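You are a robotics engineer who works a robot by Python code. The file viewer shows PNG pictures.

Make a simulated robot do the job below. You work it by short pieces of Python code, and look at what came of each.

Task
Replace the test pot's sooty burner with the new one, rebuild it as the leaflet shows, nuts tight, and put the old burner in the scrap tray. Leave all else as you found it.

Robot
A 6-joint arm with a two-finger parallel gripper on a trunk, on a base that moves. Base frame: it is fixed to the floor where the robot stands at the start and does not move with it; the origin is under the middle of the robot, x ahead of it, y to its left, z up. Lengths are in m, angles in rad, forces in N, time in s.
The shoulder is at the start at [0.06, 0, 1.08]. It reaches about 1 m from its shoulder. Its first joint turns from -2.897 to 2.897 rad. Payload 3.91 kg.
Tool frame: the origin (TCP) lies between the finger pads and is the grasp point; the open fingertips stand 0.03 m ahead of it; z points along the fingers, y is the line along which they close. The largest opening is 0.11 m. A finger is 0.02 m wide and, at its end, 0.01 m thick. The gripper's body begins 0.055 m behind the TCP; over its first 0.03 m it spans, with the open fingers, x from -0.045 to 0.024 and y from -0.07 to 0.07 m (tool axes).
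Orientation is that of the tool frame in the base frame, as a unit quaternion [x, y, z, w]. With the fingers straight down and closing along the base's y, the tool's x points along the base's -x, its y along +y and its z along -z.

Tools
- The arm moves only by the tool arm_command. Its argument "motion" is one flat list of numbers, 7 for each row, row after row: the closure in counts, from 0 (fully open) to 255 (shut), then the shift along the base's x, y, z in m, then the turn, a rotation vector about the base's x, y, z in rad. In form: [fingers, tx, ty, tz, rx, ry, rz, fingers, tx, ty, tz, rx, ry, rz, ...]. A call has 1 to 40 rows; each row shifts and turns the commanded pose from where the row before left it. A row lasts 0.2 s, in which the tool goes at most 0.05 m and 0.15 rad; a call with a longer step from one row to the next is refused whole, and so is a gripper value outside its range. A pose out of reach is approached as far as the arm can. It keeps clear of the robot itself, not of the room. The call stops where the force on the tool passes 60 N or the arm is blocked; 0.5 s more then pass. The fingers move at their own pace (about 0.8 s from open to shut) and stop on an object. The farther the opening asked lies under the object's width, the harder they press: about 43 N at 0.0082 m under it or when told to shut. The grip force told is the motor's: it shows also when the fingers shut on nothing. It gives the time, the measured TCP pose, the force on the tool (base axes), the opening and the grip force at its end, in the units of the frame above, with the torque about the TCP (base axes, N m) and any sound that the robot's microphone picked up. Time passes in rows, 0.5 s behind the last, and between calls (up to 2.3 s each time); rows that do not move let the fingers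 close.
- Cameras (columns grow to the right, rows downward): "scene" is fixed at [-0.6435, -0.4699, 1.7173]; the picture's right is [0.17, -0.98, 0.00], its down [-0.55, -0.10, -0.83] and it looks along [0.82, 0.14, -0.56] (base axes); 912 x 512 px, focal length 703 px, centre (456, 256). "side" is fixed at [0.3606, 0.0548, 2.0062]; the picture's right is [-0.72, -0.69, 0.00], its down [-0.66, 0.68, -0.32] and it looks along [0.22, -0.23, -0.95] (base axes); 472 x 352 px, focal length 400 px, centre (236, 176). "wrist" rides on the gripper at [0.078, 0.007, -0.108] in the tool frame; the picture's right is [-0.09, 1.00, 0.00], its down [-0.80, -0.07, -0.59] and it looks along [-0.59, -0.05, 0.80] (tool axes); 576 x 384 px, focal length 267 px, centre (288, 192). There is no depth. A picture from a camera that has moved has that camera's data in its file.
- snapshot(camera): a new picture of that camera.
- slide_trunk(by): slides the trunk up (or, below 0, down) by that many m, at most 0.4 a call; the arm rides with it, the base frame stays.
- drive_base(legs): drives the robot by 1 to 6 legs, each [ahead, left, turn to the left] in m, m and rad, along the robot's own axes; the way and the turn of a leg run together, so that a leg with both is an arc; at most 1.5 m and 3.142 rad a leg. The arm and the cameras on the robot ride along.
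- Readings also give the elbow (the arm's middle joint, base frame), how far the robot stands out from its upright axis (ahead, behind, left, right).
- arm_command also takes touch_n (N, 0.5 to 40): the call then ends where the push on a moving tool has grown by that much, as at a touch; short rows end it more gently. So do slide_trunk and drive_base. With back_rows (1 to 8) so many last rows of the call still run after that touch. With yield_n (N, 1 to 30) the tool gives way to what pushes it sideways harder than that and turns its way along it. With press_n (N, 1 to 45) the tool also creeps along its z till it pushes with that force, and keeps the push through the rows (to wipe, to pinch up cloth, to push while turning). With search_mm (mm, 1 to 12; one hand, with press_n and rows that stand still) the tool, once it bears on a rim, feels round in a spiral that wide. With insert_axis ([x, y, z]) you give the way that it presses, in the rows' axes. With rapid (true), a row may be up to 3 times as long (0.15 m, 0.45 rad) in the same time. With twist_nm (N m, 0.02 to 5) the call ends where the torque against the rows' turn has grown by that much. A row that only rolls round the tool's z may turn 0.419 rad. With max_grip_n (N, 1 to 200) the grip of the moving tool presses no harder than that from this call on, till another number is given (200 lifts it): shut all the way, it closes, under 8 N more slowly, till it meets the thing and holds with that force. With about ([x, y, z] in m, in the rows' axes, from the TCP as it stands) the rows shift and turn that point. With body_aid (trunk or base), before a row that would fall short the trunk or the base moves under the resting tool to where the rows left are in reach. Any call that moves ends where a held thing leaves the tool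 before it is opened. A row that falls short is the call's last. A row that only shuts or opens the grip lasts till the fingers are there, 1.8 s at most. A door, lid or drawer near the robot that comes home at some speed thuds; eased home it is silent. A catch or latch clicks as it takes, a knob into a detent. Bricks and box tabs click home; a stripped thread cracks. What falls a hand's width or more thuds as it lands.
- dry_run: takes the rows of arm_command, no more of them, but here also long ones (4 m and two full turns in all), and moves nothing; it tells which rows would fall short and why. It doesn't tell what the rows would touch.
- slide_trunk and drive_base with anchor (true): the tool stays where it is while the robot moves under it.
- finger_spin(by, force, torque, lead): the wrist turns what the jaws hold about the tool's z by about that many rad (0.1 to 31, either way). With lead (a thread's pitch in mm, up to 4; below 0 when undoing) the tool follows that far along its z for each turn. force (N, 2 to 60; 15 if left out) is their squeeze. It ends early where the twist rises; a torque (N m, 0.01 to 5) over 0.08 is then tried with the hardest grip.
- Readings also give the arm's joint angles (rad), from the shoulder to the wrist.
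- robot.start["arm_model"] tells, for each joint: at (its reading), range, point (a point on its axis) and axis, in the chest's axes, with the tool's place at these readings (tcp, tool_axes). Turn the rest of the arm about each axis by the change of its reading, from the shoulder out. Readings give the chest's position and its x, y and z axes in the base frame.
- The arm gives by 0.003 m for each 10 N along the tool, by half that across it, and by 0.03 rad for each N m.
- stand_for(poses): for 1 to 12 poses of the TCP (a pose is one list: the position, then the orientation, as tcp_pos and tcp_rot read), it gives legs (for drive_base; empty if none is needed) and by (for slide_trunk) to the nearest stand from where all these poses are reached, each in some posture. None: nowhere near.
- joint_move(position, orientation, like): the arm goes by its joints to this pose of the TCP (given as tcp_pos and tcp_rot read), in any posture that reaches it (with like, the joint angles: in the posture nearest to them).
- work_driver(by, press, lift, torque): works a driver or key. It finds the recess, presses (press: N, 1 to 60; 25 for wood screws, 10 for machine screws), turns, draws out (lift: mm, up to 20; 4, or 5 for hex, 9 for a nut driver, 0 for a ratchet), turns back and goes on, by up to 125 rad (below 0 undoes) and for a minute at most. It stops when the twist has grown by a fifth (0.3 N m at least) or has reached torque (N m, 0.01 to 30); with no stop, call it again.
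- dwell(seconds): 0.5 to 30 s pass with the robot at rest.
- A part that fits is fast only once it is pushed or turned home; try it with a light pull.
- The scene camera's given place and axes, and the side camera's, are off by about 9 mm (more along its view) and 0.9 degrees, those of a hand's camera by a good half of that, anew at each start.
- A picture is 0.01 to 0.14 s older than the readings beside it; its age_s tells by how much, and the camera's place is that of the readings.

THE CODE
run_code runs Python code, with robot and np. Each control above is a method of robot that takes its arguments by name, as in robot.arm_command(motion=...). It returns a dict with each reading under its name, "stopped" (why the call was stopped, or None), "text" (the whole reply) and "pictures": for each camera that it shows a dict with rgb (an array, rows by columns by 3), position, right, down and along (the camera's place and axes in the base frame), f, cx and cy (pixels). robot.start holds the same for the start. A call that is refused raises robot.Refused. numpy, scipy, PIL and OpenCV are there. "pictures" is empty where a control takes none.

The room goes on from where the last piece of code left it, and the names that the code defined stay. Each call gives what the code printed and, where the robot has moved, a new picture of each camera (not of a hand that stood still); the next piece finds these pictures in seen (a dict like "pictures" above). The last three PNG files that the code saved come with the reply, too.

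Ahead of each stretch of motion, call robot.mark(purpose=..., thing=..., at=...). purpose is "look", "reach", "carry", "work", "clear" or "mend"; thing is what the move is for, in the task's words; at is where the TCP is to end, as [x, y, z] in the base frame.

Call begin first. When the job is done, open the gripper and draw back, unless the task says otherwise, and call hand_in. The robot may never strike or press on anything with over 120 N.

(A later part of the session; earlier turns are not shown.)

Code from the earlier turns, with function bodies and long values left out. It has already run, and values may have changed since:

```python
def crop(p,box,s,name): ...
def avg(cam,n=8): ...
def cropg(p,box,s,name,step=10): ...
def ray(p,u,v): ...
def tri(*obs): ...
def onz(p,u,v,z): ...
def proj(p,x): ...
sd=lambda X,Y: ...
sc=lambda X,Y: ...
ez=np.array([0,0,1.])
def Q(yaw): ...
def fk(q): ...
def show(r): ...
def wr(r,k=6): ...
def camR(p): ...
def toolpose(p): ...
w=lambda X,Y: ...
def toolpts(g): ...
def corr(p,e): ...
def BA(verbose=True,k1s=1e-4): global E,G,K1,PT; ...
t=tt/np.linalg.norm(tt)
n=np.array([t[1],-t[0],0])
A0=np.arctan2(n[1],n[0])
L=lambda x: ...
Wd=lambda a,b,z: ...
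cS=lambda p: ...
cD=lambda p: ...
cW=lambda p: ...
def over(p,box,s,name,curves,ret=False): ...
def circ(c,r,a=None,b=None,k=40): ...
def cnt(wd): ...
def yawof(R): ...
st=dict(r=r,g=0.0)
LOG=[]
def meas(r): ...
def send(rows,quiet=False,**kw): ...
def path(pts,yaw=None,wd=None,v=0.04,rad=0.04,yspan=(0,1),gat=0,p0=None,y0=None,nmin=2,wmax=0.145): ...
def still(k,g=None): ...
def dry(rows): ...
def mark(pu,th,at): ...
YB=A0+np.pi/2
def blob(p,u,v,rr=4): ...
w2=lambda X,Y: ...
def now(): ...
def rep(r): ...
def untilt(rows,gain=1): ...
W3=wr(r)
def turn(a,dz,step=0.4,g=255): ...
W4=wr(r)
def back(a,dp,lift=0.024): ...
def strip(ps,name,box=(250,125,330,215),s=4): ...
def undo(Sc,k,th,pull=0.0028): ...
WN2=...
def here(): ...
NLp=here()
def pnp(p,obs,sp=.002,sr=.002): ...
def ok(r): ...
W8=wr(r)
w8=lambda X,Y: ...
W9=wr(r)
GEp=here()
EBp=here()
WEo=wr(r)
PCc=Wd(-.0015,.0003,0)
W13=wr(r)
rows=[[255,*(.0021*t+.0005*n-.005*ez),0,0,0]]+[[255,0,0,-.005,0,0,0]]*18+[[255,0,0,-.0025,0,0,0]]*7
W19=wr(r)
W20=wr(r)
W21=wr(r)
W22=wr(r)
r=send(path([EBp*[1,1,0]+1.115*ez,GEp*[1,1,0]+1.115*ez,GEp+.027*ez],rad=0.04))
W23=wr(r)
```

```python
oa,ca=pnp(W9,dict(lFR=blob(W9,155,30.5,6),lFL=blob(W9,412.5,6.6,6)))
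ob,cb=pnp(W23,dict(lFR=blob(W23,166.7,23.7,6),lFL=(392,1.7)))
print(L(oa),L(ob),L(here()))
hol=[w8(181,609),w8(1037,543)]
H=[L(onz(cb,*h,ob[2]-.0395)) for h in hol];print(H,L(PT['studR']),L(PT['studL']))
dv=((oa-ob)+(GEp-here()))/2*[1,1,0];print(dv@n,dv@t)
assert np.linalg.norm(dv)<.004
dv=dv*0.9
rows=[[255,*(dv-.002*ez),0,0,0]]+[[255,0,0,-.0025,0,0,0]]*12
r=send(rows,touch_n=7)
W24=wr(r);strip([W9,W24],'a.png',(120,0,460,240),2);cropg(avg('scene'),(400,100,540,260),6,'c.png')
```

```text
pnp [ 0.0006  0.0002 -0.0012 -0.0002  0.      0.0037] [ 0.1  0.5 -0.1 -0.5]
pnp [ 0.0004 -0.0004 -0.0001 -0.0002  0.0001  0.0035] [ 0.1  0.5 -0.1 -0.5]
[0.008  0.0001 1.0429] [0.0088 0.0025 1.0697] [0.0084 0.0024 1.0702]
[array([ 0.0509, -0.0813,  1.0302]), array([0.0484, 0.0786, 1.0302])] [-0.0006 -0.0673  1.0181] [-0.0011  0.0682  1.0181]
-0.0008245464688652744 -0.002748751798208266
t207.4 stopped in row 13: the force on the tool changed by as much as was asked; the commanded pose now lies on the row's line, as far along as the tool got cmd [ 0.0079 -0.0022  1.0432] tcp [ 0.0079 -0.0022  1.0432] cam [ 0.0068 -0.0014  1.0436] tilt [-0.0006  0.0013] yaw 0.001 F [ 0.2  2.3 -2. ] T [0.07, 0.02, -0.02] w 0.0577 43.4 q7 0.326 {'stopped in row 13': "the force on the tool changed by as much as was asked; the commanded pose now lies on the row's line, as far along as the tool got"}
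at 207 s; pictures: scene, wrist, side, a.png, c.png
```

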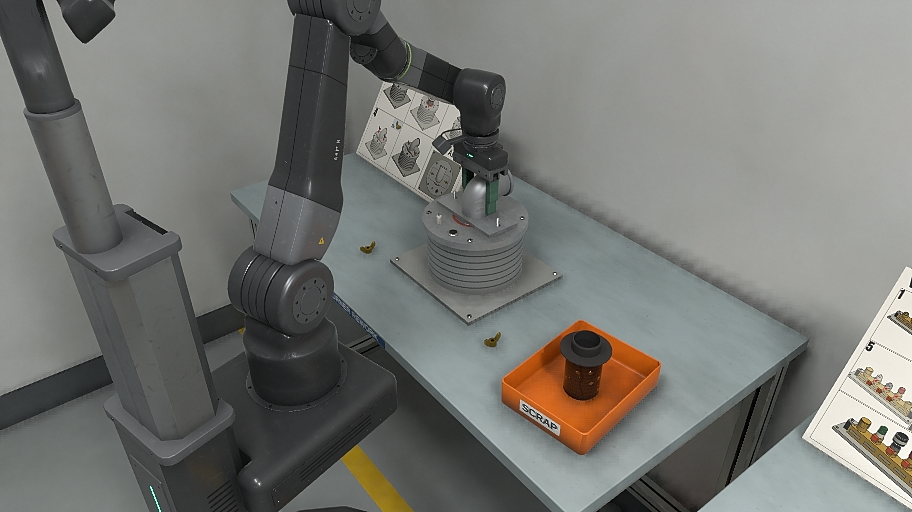

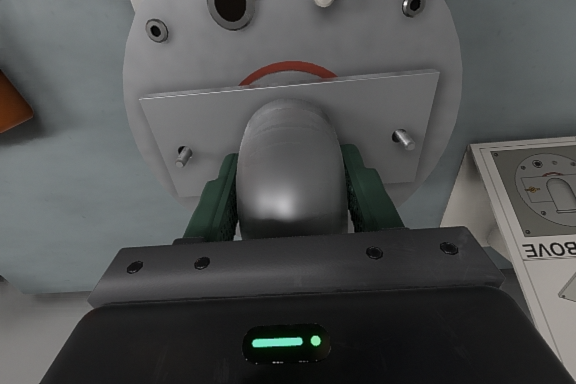

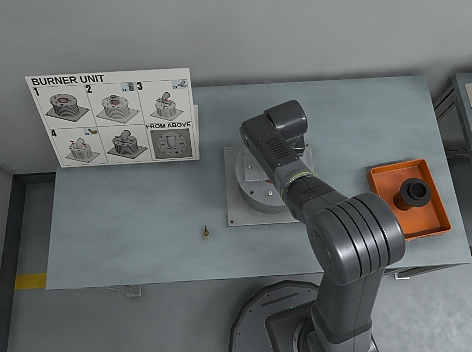

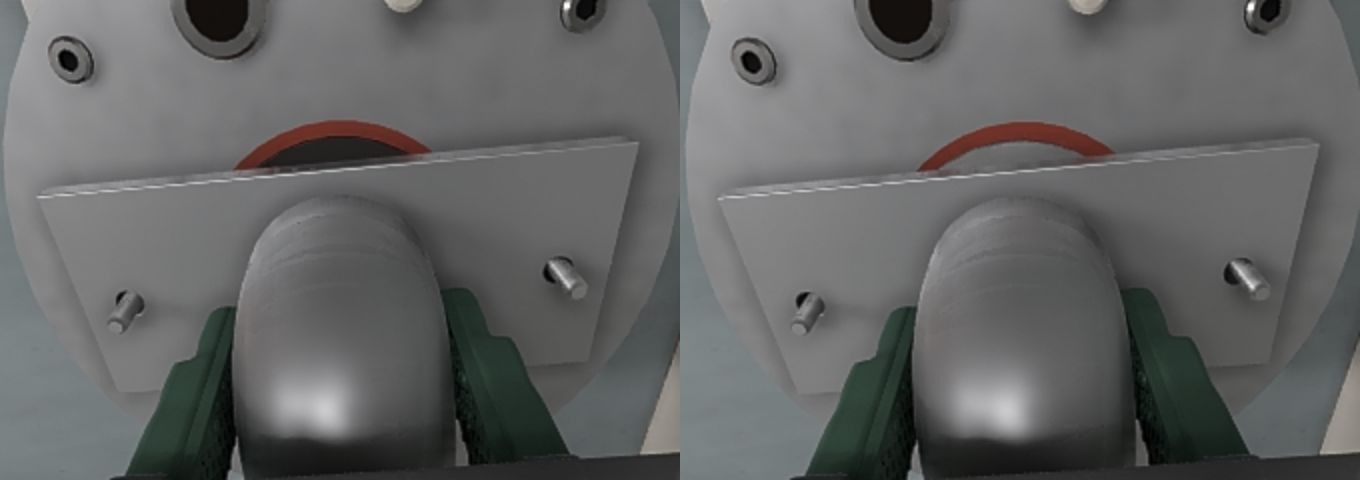

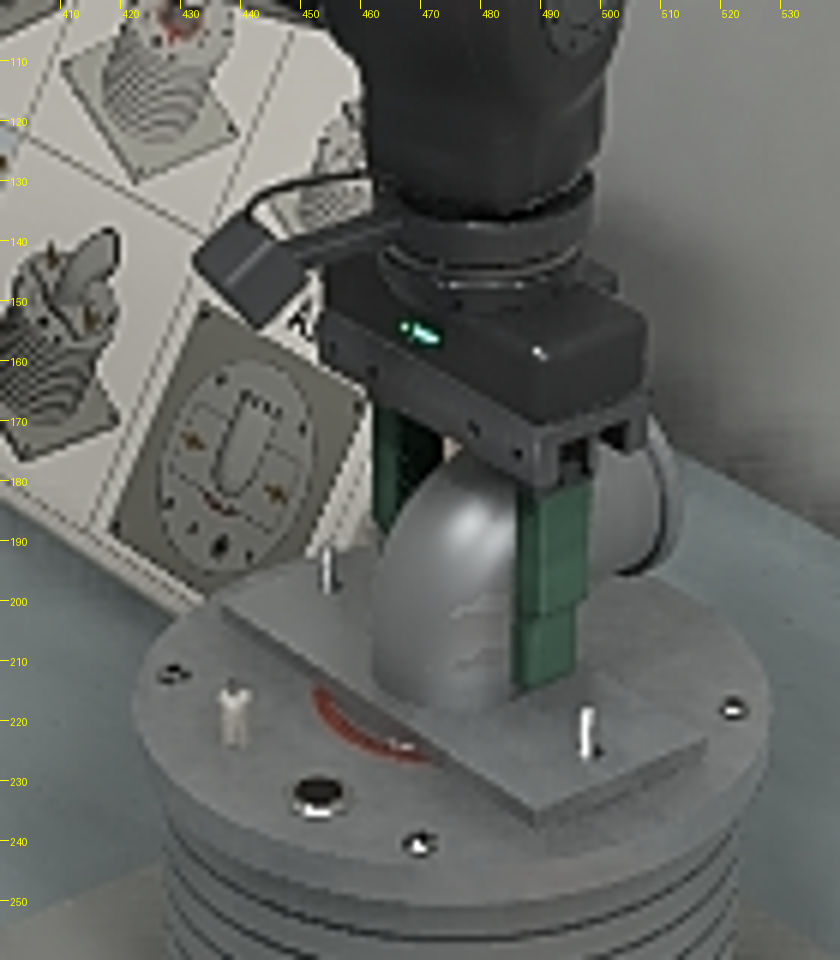

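```python
st['p']=here()
r=send([[255,*(.001*t-.0005*ez),0,0,0]]+still(1,cnt(.074)));W25=wr(r)
st['p']=here();st['yaw']=A0
mark('reach','left wing nut',NLp)
rows=path([GEp*[1,1,0]+1.17*ez,NLp*[1,1,0]+1.11*ez,NLp*[1,1,0]+.92*ez],A0-.02,wd=.027,gat=.32,rad=0.05,yspan=(.2,.8))
r=send(rows);W26=wr(r);cropg(W26,(200,80,380,240),6,'a.png');strip([W8,W25],'b.png',(120,0,460,240),2)
```

```text
t208.1 None cmd [ 0.0073 -0.0008  1.0429] tcp [ 0.007  -0.0017  1.0435] cam [ 0.0084 -0.0003  1.0431] tilt [-0.0003  0.0015] yaw 0.001 F [ 0.3  0.4 -0.7] T [0.0, 0.0, -0.03] w 0.0739 0.1 q7 0.328 {}
t211.9 None cmd [-0.1401  0.1998  0.92  ] tcp [-0.1417  0.1985  0.9203] cam [-0.1413  0.1979  0.9208] tilt [-0.0024  0.0034] yaw -0.018 F [-0.1  0.4  0.8] T [0.0, -0.02, 0.0] w 0.0273 0.0 q7 0.909 {}
at 212 s; pictures: scene, wrist, side, a.png, b.png
```

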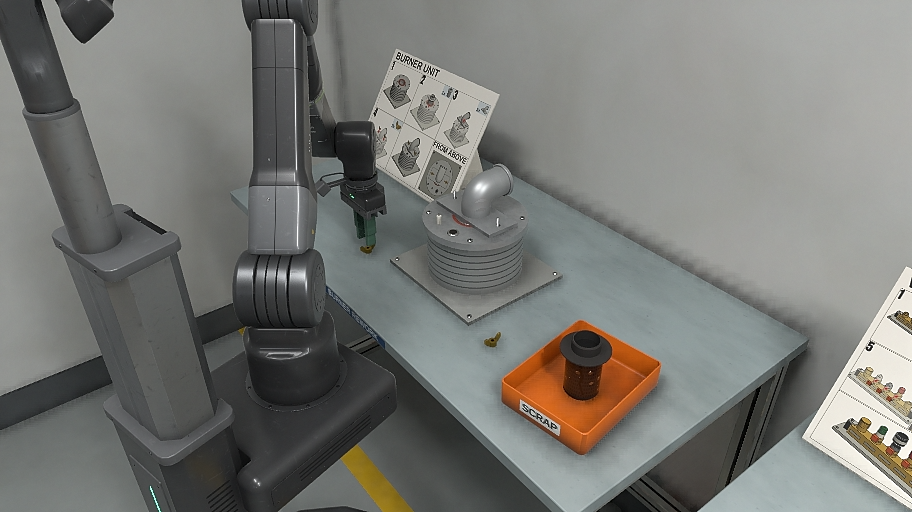

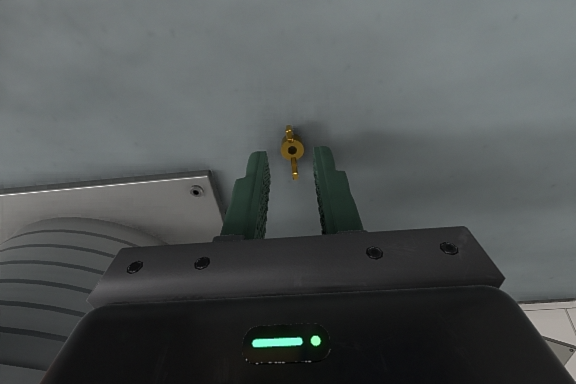

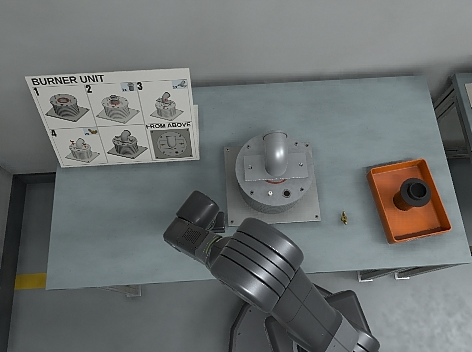

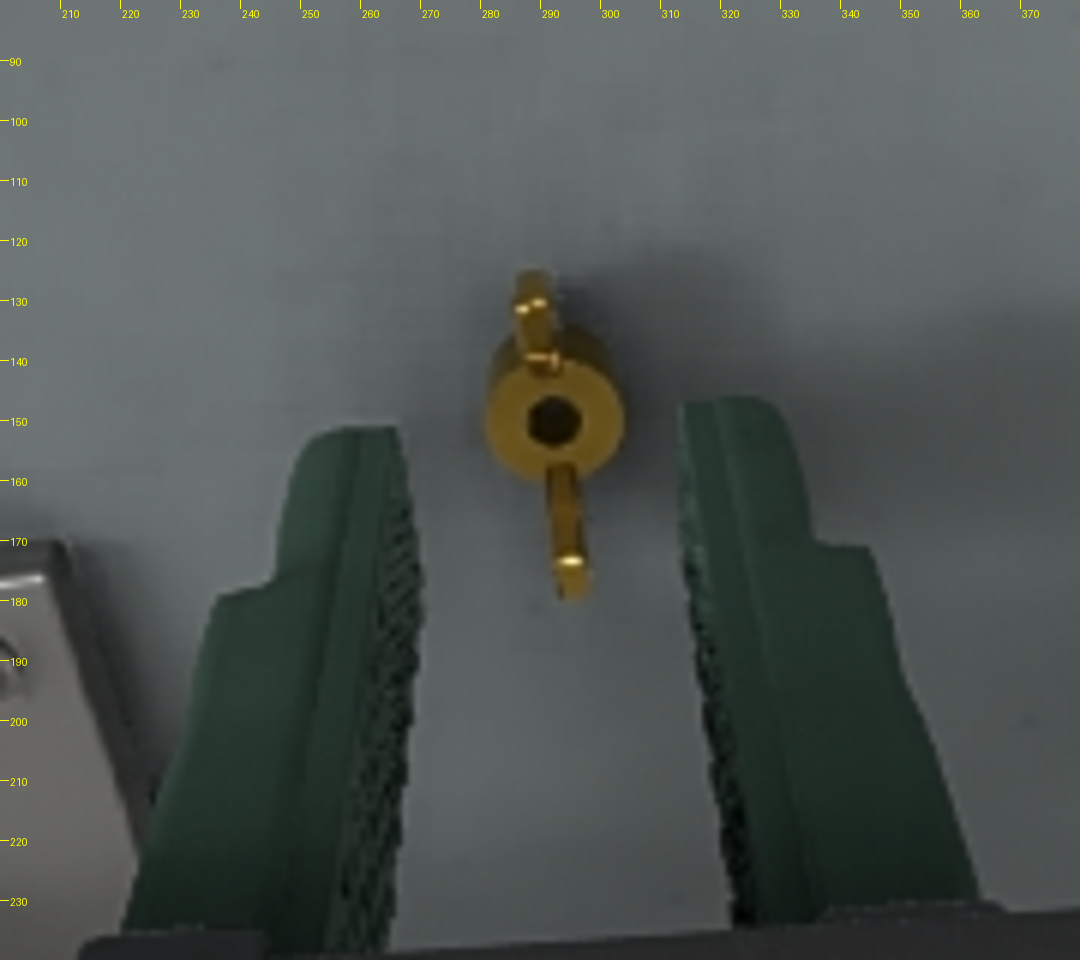

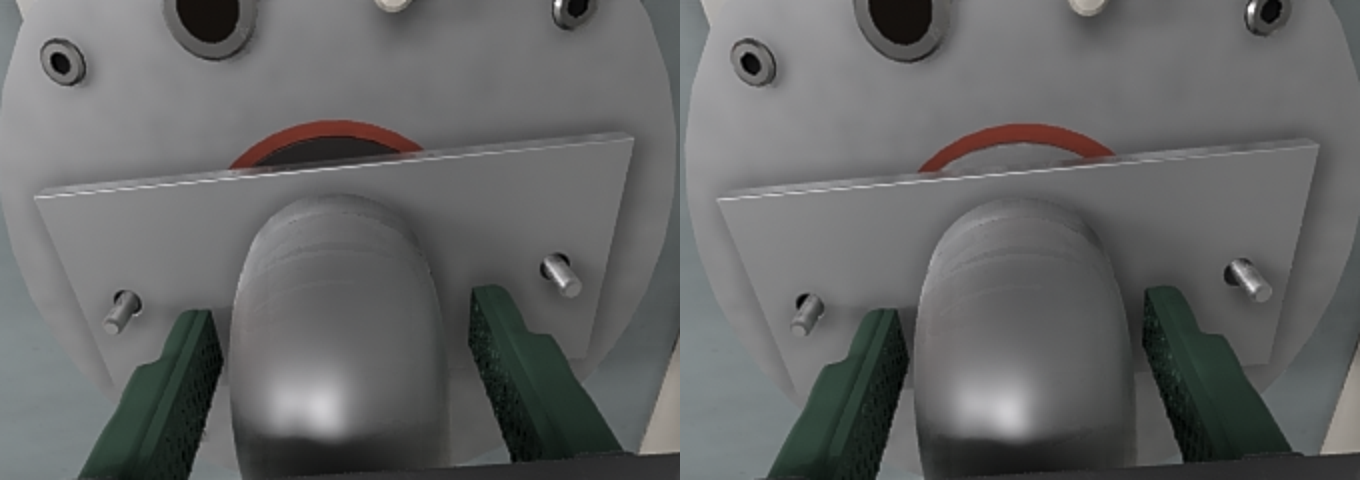

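```python
def nutpose(p,hub,w1,w2_):
    c=cW(p);o,R=toolpose(p);x=onz(c,*hub,.8675);d=onz(c,*w2_,.880)-onz(c,*w1,.880)
    return (x-o)*[1,1,0],np.arctan2(d[1],d[0])-yawof(R)
dv,dy=nutpose(W26,blob(W26,*w2(555,421),6),w2(533,305),w2(572,562));print(dv@n,dv@t,dy)
st['p']=here()
r=send(path([(st['p']+dv)*[1,1,0]+.8922*ez],st['yaw']+dy,v=.01)+still(1)+still(1,255));W27=wr(r)
assert .0135<r['grip_width']<.0165
SLm=Wd(-.0009,.0680,0)
st['p']=here()
mark('carry','left wing nut',SLm+1.041*ez)
r=send(untilt(path([NLp*[1,1,0]+1.09*ez,SLm+1.10*ez,SLm+1.057*ez],YB,rad=0.06,yspan=(0.15,.9)),.4))
W28=wr(r);strip([WN2,W27,W28],'a.png',s=5);cropg(avg('scene'),(420,150,500,230),10,'b.png');cropg(W28,(160,40,460,220),4,'c.png',20)
```

```text
0.0035831707333321547 0.000941890229613377 0.05511110355020765
t214.4 None cmd [-0.1379  0.1991  0.8922] tcp [-0.1376  0.2     0.8928] cam [-0.1375  0.2011  0.8922] tilt [-0.0014  0.003 ] yaw 0.038 F [-0.3 -0.6  0.2] T [-0.03, 0.02, 0.02] w 0.0145 42.9 q7 0.848 {'mean force': [-0.1, -0.01, -0.01]}
t218.4 None cmd [-0.0009  0.068   1.057 ] tcp [-0.0002  0.0679  1.0564] cam [-0.0001  0.0684  1.0557] tilt [-0.0066 -0.0001] yaw 1.570 F [-0.5 -0.3 -0.9] T [-0.01, -0.05, 0.0] w 0.0145 43.1 q7 -1.103 {}
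at 218 s; pictures: scene, wrist, side, a.png, b.png, c.png
```

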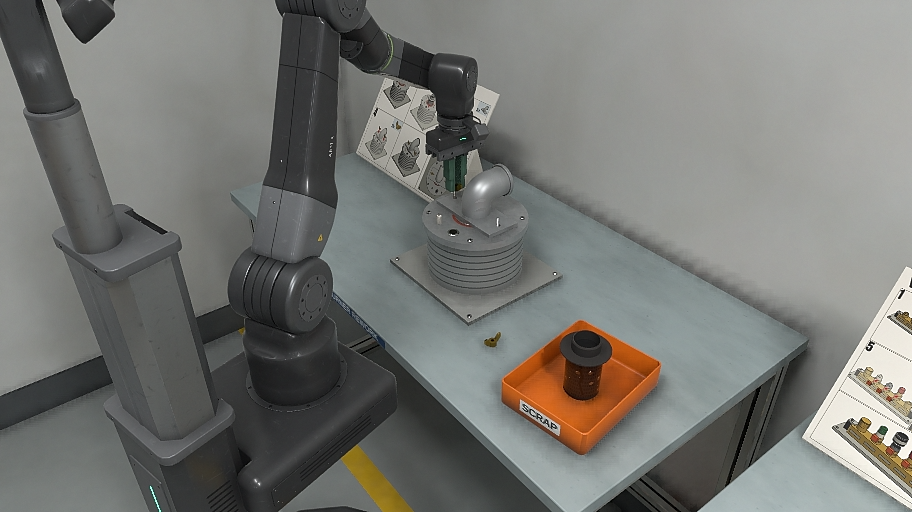

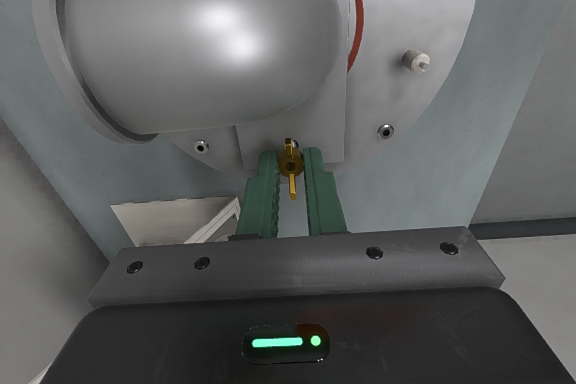

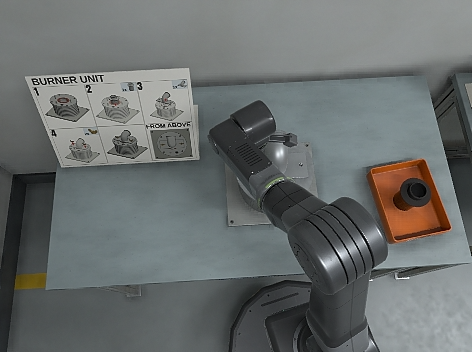

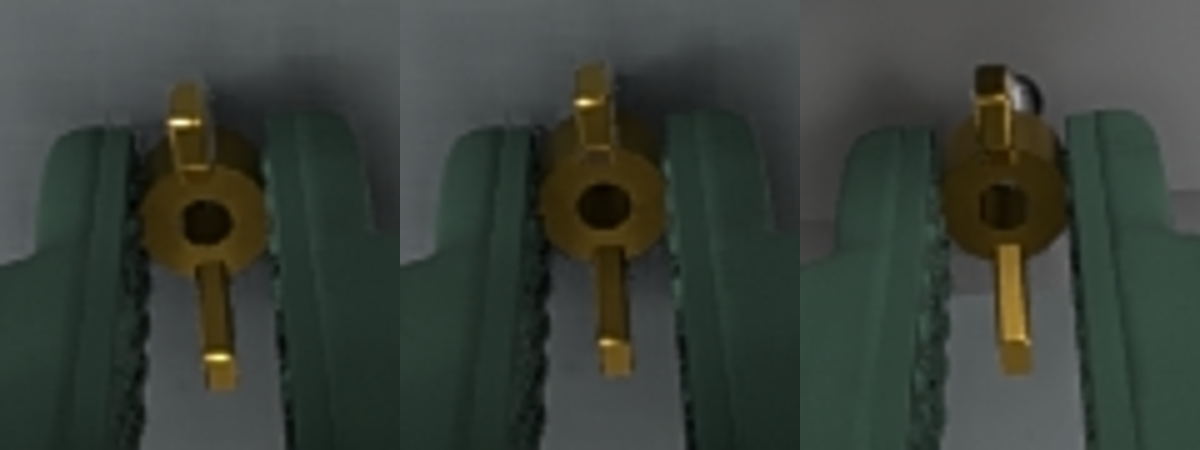

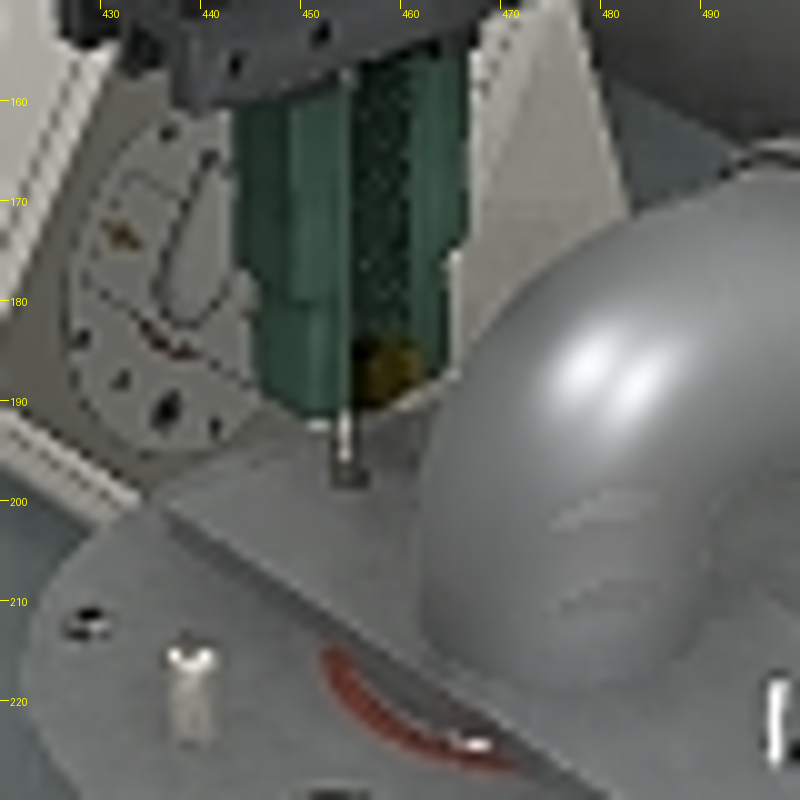

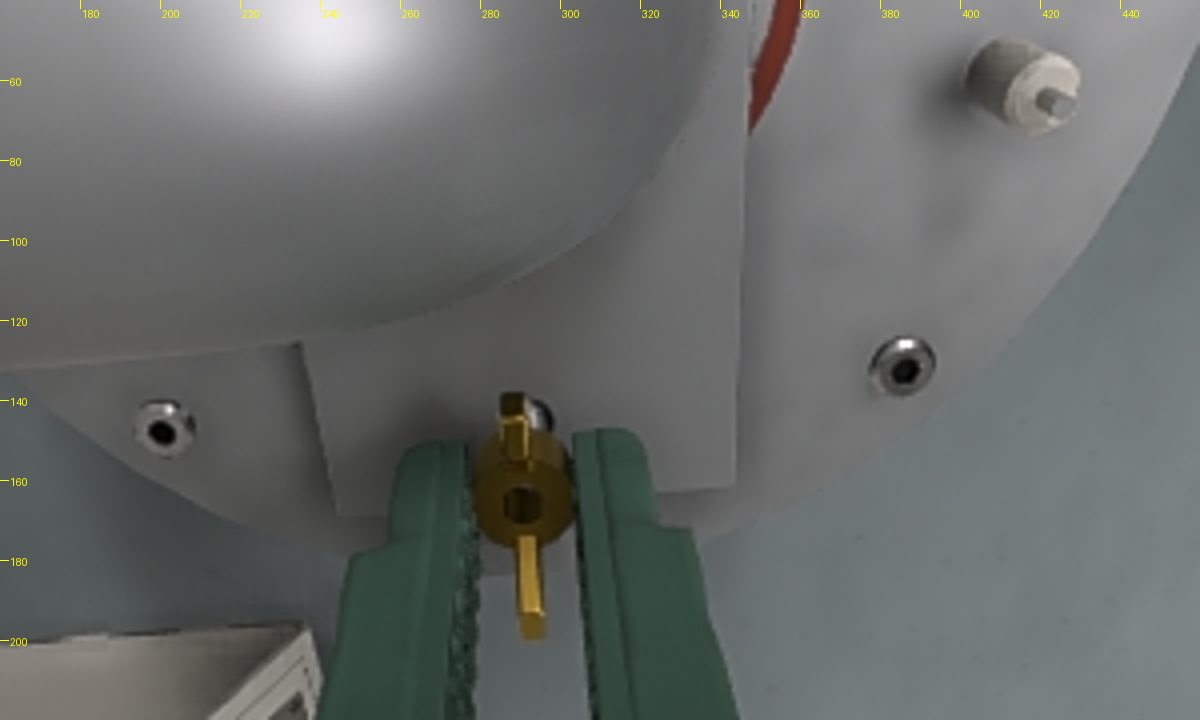

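```python
def intool(p,uv,z):
    c=cW(p);o,R=toolpose(p);a,d=ray(c,*uv);a=R.T@(a-o);d=R.T@d;return a+d*(z-a[2])/d[2]
oa,ca=pnp(W4,dict(lBL=blob(W4,190.5,158.5),lFL=blob(W4,394.5,142.5)))
sL=onz(ca,291.25,172.75,1.018);print('stud',L(sL),'tcp',L(oa))
ob,cb=pnp(W28,dict(lBL=blob(W28,200.5,148),lFL=blob(W28,386.3,132.7)))
hub=blob(W27,291,166,7);print(hub,intool(W28,hub,.0245),intool(W3,(291.2,168.2),.0245))
nu=onz(cb,*hub,ob[2]-.0245);print('nut',L(nu),'tcp',L(ob),L(here()))
print(proj(cb,sL*[1,1,0]+1.004*ez))
```

```text
pnp [ 0.0012  0.0002 -0.0015 -0.0003 -0.0004  0.0008] [ 0.1  0.2 -0.1 -0.2]
stud [-0.0009  0.0688  1.018 ] tcp [-0.0007  0.0697  1.035 ]
pnp [-0.0001 -0.001  -0.0003 -0.0003 -0.0003  0.0007] [ 0.   0.2 -0.  -0.2]
(np.float64(290.71167539267014), np.float64(166.3149214659686)) [ 0.0009 -0.0001  0.0245] [-0.0005  0.0001  0.0245]
nut [0.0005 0.0667 1.0308] tcp [0.0005 0.0676 1.0553] [-0.0002  0.0681  1.056 ]
[292.3874 148.6808]
at 218 s; pictures: none, as the robot has not moved
```

```python
dv=-.0013*n+.0018*t
r=send([[255,*(dv-.0015*ez),0,0,0]]+[[255,0,0,-.002,0,0,0]]*9,touch_n=4)
W29=wr(r);strip([W28,W29],'a.png',s=6)
```

```text
t219.8 stopped in row 4: the force on the tool changed by as much as was asked; the commanded pose now lies on the row's line, as far along as the tool got cmd [-0.0007  0.0687  1.0517] tcp [-0.0007  0.0687  1.0517] cam [-0.0012  0.0687  1.0522] tilt [-0.006   0.0013] yaw 1.572 F [-1.2  0.8  0.4] T [-0.01, 0.01, 0.0] w 0.0145 43.1 q7 -1.1 {'stopped in row 4': "the force on the tool changed by as much as was asked; the commanded pose now lies on the row's line, as far along as the tool got"}
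at 220 s; pictures: scene, wrist, side, a.png
```

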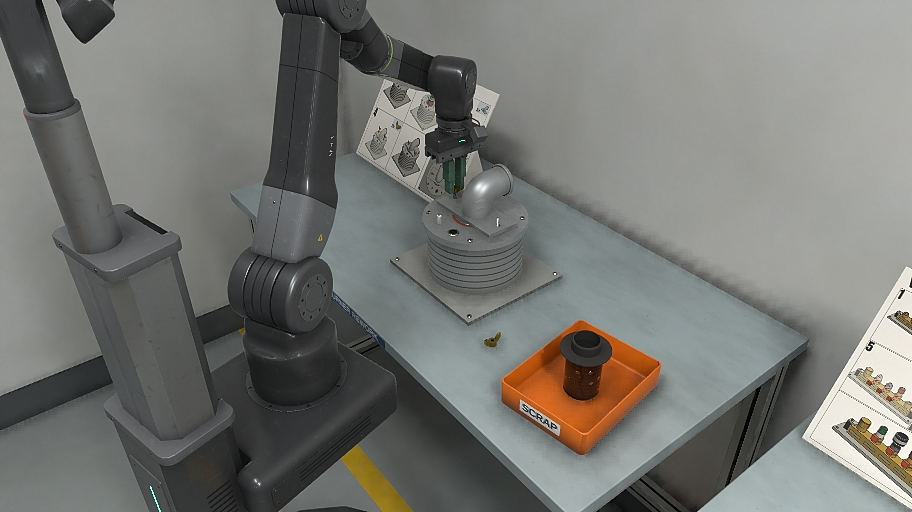

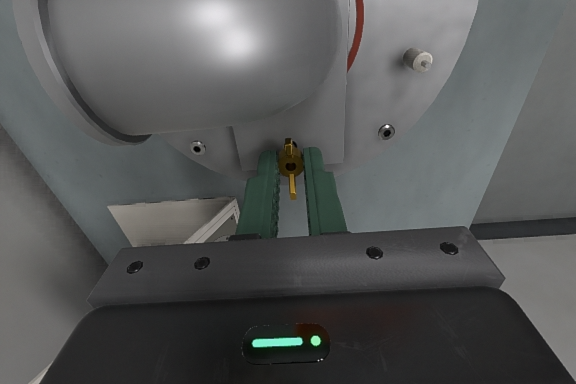

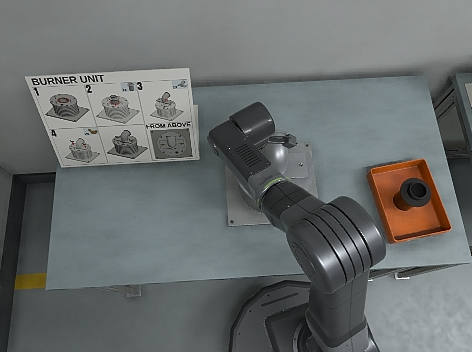

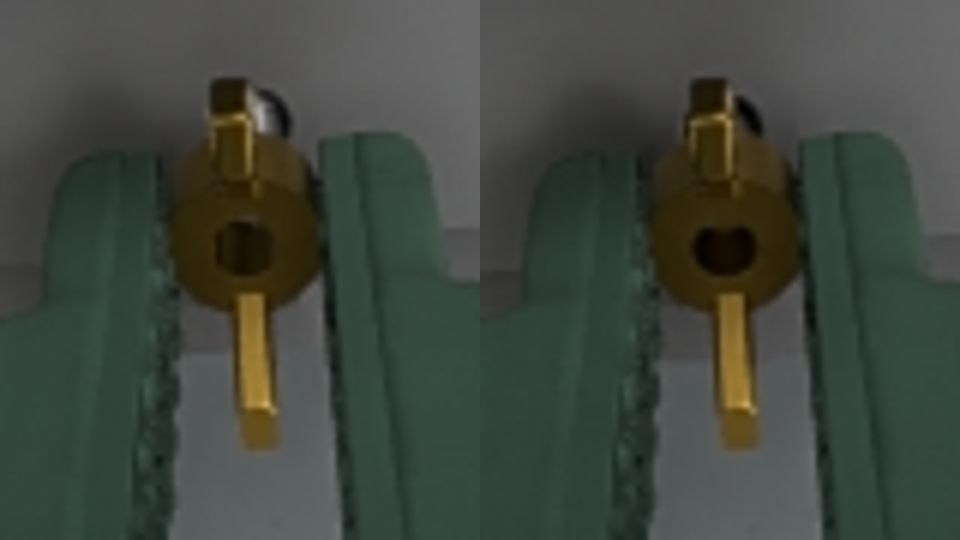

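```python
ob,cb=pnp(W29,dict(lBL=blob(W29,197,149),lFL=blob(W29,387.3,133)))
nu=onz(cb,*hub,ob[2]-.0245);print('nut',L(nu),'tcp',L(ob),L(here()),'stud',L(sL))
q=dict(cb);q['rgb']=np.clip(255*(W29['rgb']/255.)**.55,0,255).astype(np.uint8)
over(q,(270,130,312,185),18,'a.png',[circ(sL,.0023,k=20),circ(sL*[1,1,0]+1.004*ez,.003,k=20)])
cropg(avg('scene',12),(435,170,475,210),20,'b.png')
print(LOG[-1])
```

```text
pnp [ 0.0007 -0.0001 -0.001  -0.0003 -0.0003  0.0008] [ 0.1  0.2 -0.1 -0.2]
nut [-0.0006  0.0682  1.0266] tcp [-0.0006  0.069   1.0511] [-0.001   0.0687  1.0519] stud [-0.0009  0.0688  1.018 ]
time: 219.8
tcp_pos: [0.5991, -0.2442, 1.0517]
tcp_rot: [-0.404, 0.915, 0.003, -0.001]
ft_force: [-0.4, 1.4, 0.4]
wrist_torque: [-0.01, 0.01, 0.0]
grip_width: 0.0145
gripper_force: 43.1
joint angles: [-0.241, 0.559, 0.0, 1.499, 0.005, 1.087, -1.1]
elbow: [0.3304, -0.1, 1.4675]
joints allow a turn about the tool's z of: [4.014, -1.92]
trunk travel left (down, up): [-0.495, 0.045]
robot x, y, heading: [0.0986, -0.0308, -0.509]
stands out: [0.603, 0.28, 0.28, 0.28]
chest position: [0.1021, -0.0267, 1.0799]
chest axes: [[0.8739, -0.4862, -0.0011], [0.4862, 0.8739, -0.0004], [0.0011, -0.0002, 1.0]]
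stopped in row 4: the force on the tool changed by as much as was asked; the commanded pose now lies on the row's line, as far along as the tool got
at 220 s; pictures: a.png, b.png
```

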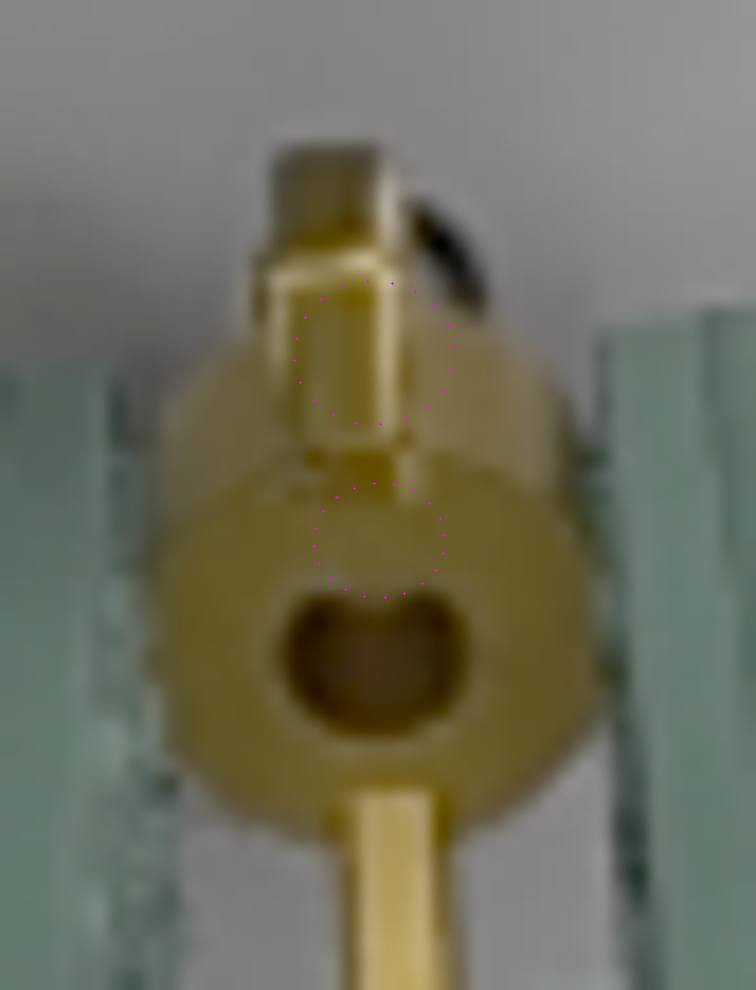

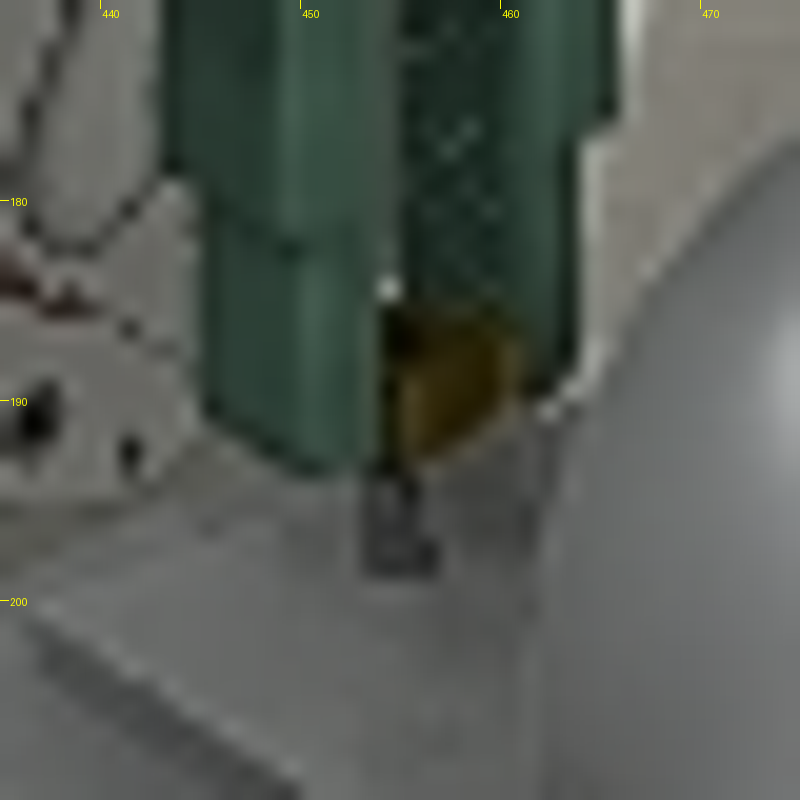

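```python
r=send([[255,*(-.0004*n+.0008*t),0,0,0]]+still(1)+[[255,0,0,-.0015,0,0,0]]*10,touch_n=6)
W30=wr(r);strip([W29,W30],'a.png',s=6)
```

```text
t222.9 stopped in row 12: the force on the tool changed by as much as was asked; the commanded pose now lies on the row's line, as far along as the tool got cmd [-0.0013  0.0712  1.0407] tcp [-0.0013  0.0712  1.0407] cam [-0.0006  0.0711  1.0414] tilt [-0.005   0.0024] yaw 1.572 F [-0.4  3.6 -0.5] T [0.04, -0.04, -0.03] w 0.0145 42.9 q7 -1.1 {'stopped in row 12': "the force on the tool changed by as much as was asked; the commanded pose now lies on the row's line, as far along as the tool got"}
at 223 s; pictures: scene, wrist, side, a.png
```

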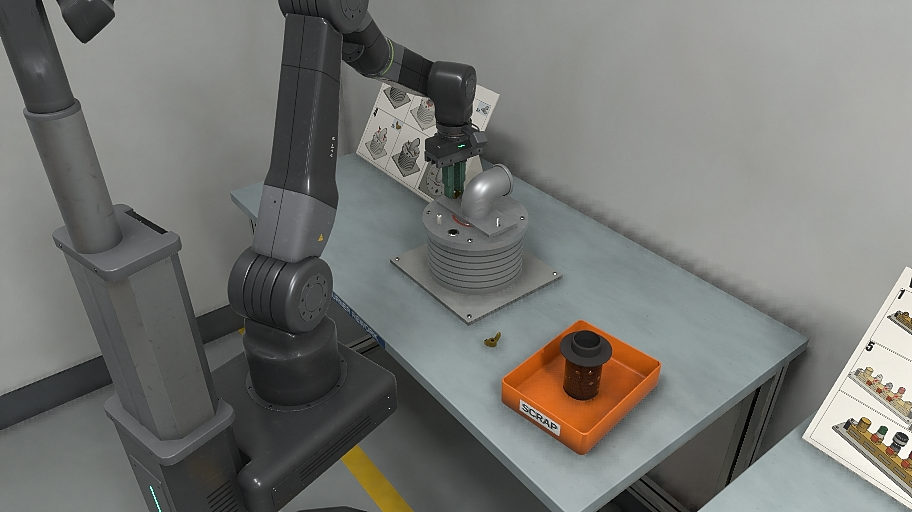

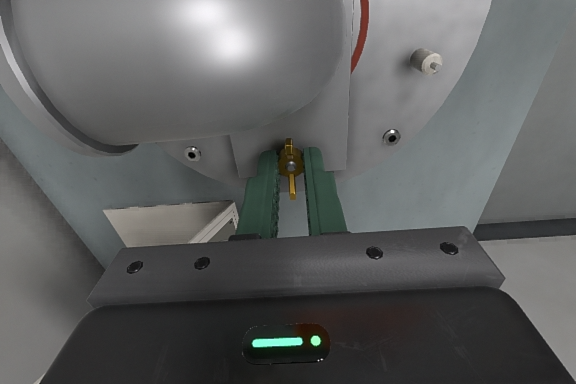

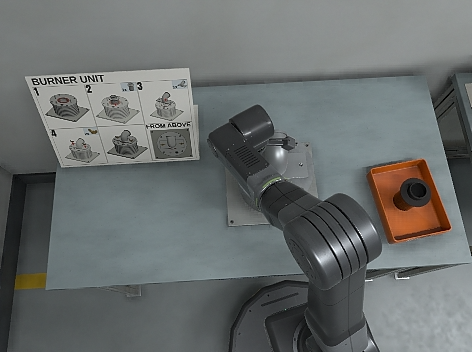

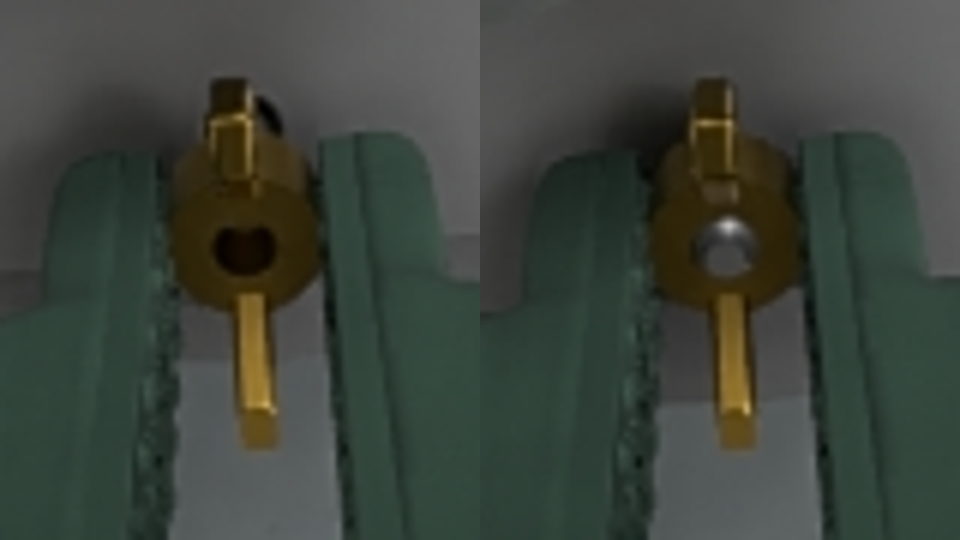

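```python
st['p']=here()-.0006*t;st['yaw']=YB
mark('work','left wing nut',SLm+1.0365*ez)
ab=-.0017*t
rows=[[255,0,0,-.0015,0,0,0]]+turn(-np.pi,-.0007,.3)+still(2,255)
r=send(rows,twist_nm=0.4,about=ab.tolist())
if not r['stopped']: st['p']=st['p']+2*ab
ims=[W30,wr(r)];strip(ims,'a.png',s=6)
```

```text
t225.9 None cmd [-0.001   0.0705  1.0388] tcp [-0.0014  0.0659  1.0395] cam [-0.0002  0.0661  1.0412] tilt [ 0.0051 -0.0037] yaw -1.563 F [2.9 2.6 4. ] T [0.04, 0.01, 0.05] w 0.0145 42.4 q7 2.039 {'mean force': [3.68, -0.04, 4.25]}
at 226 s; pictures: scene, wrist, side, a.png
```

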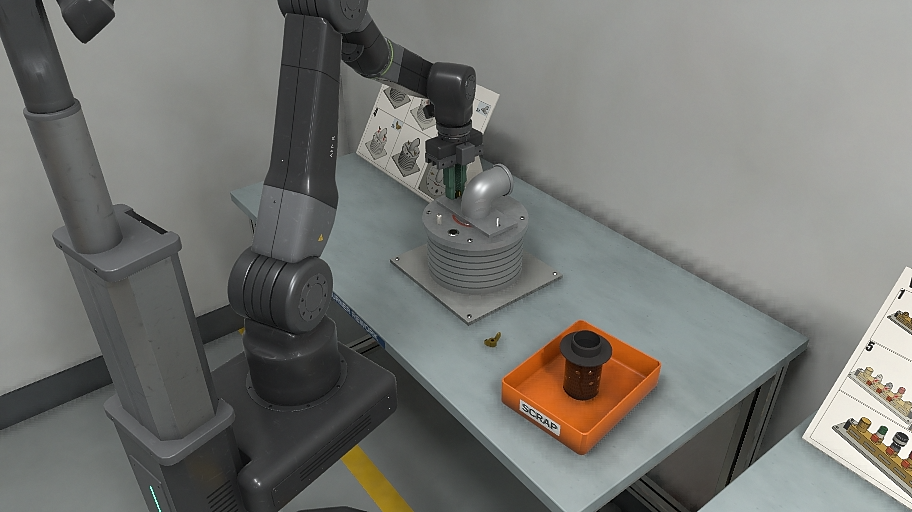

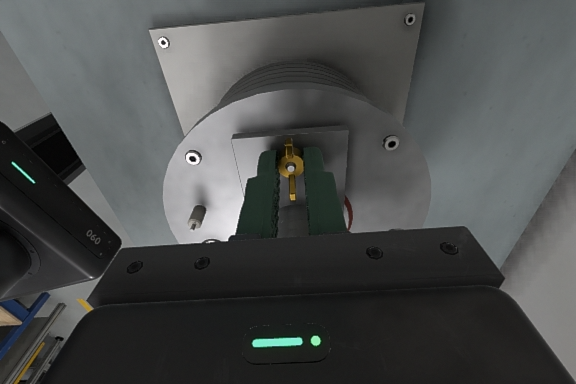

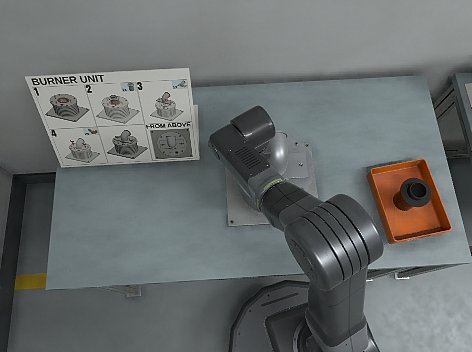

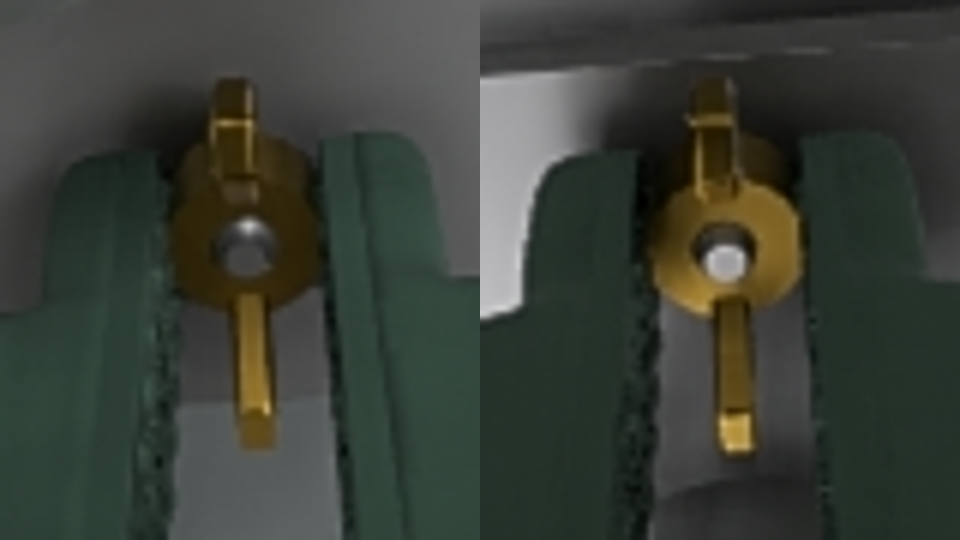

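```python
def rebase():
    f=np.array(st['r']['ft_force']);st['p']=here()-f*[.00015,.00015,.0003]
def doup(Sc,k,th,pull=0):
    z=1.0406-0.0005*k
    mark('work',th,Sc+(z-.0005)*ez)
    rows=back(np.pi,Sc+z*ez-st['p'])+turn(-np.pi,-0.0006)
    if pull: rows+=[[255,0,0,pull,0,0,0]]+still(2,255)
    r=send(rows);ims.append(now()[2]);return r
rebase();SLm=Wd(-.0009,.0682,0)
r=doup(SLm,1,'left wing nut',.003);k=2
if r['ft_force'][2]<-2.5:
    while k<4 and ok(r): r=doup(SLm,k,'left wing nut');k+=1
strip(ims,'a.png');print(k)
```

```text
t232.6 None cmd [-0.0009  0.0682  1.0425] tcp [-0.0021  0.0675  1.0379] cam [-0.0014  0.0676  1.0388] tilt [ 0.0006 -0.0023] yaw -1.570 F [ 1.8  0.1 -6.5] T [-0.03, -0.07, -0.07] w 0.0145 43.6 q7 2.046 {'mean force': [0.63, -2.39, -5.82]}
t239.3 None cmd [-0.0009  0.0682  1.039 ] tcp [-0.0021  0.0681  1.0377] cam [-0.002   0.068   1.0386] tilt [0.0013 0.0008] yaw -1.567 F [-2.1  1.1  1.8] T [-0.02, -0.04, 0.05] w 0.0145 42.8 q7 2.042 {}
t245.4 None cmd [-0.0009  0.0682  1.0385] tcp [-0.0015  0.0687  1.036 ] cam [-0.0023  0.0698  1.0363] tilt [ 0.0004 -0.0022] yaw -1.570 F [ 0.9  2.3 -0.4] T [0.0, -0.04, 0.03] w 0.0145 43.2 q7 2.047 {}
4
at 245 s; pictures: scene, wrist, side, a.png
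```

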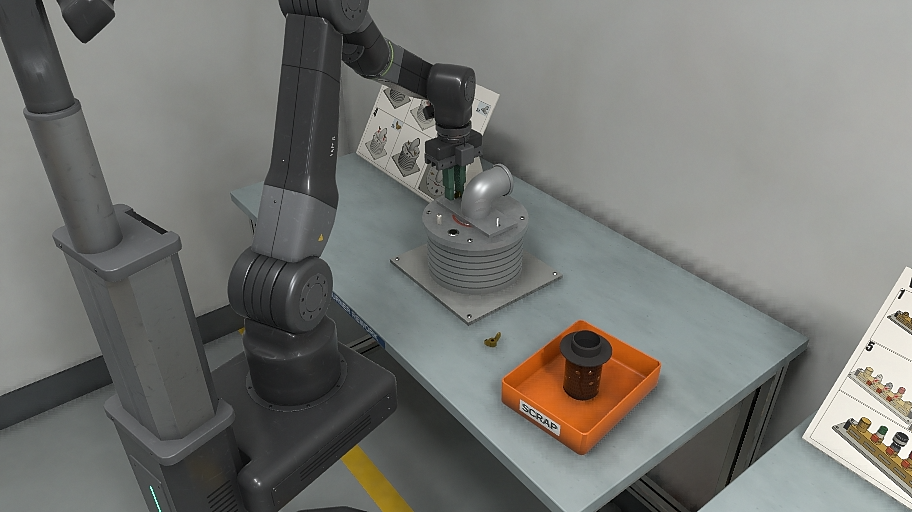

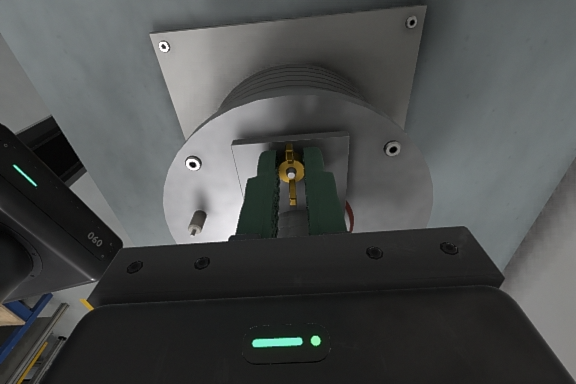

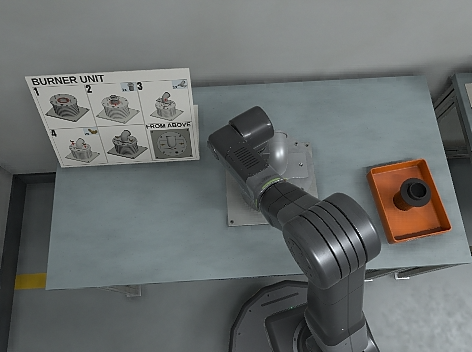

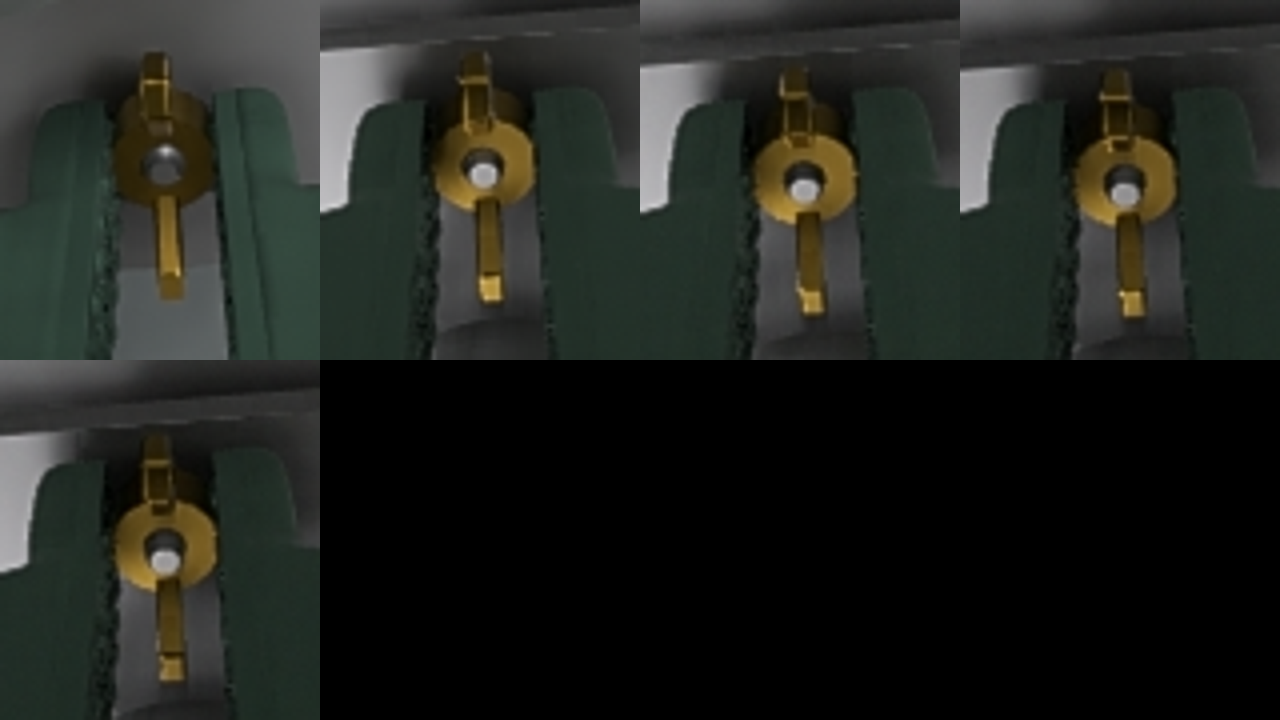

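```python
def rebase(g=1):
    f=np.array(st['r']['ft_force']);st['p']=(1-g)*st['p']+g*(here()-f*[.00015,.00015,.0003])
rebase(.9)
while k<7 and ok(r) and r['wrist_torque'][2]<.15:
    r=doup(SLm,k,'left wing nut');k+=1;rebase(.4)
def dolast(Sc,k,th,tw=.25):
    z=max(1.0406-0.0005*k,1.0365);mark('work',th,Sc+(z-.0005)*ez)
    send(back(np.pi,Sc+z*ez-st['p']))
    r=send(turn(-np.pi,-0.0005,.25),twist_nm=tw);ims.append(now()[2]);return r
if ok(r) and r['wrist_torque'][2]<.15: r=dolast(SLm,k,'left wing nut');k+=1
strip(ims[-4:]+[W3],'a.png');print(k);cropg(avg('scene'),(420,150,540,260),8,'b.png')
```

```text
t251.5 None cmd [-0.0009  0.0682  1.038 ] tcp [-0.0024  0.0689  1.0394] cam [0.0001 0.0695 1.0395] tilt [-0.0011  0.0019] yaw -1.572 F [-3.4  2.3  0.9] T [-0.02, -0.02, 0.0] w 0.0145 43.5 q7 2.044 {}
t258.5 None cmd [-0.0009  0.0682  1.0375] tcp [-0.0017  0.0689  1.0383] cam [-0.0012  0.0681  1.0378] tilt [-0.0012  0.0031] yaw -1.563 F [-2.   4.1 -0.1] T [0.01, -0.14, 0.01] w 0.0145 43.1 q7 2.037 {}
t264.9 None cmd [-0.0009  0.0682  1.037 ] tcp [-0.0018  0.0684  1.0378] cam [-0.003   0.0681  1.0371] tilt [ 0.0035 -0.0013] yaw -1.567 F [-1.2  1.6  1. ] T [0.01, -0.07, 0.0] w 0.0145 43.4 q7 2.049 {}
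t268.9 None cmd [-0.0009  0.0682  1.0371] tcp [-0.0011  0.0684  1.0367] cam [-0.0004  0.0674  1.0363] tilt [-0.0058 -0.0045] yaw 1.570 F [-3.3 -0.5  0. ] T [0.04, 0.08, 0.02] w 0.0145 42.8 q7 -1.098 {}
t272.0 None cmd [-0.0009  0.0682  1.0366] tcp [-0.001   0.0687  1.0367] cam [-0.0009  0.0688  1.0367] tilt [-0.0029  0.003 ] yaw -1.567 F [-4.5  3.1 -0.8] T [0.25, -0.06, 0.06] w 0.0145 43.1 q7 2.04 {}
8
at 272 s; pictures: scene, wrist, side, a.png, b.png
```

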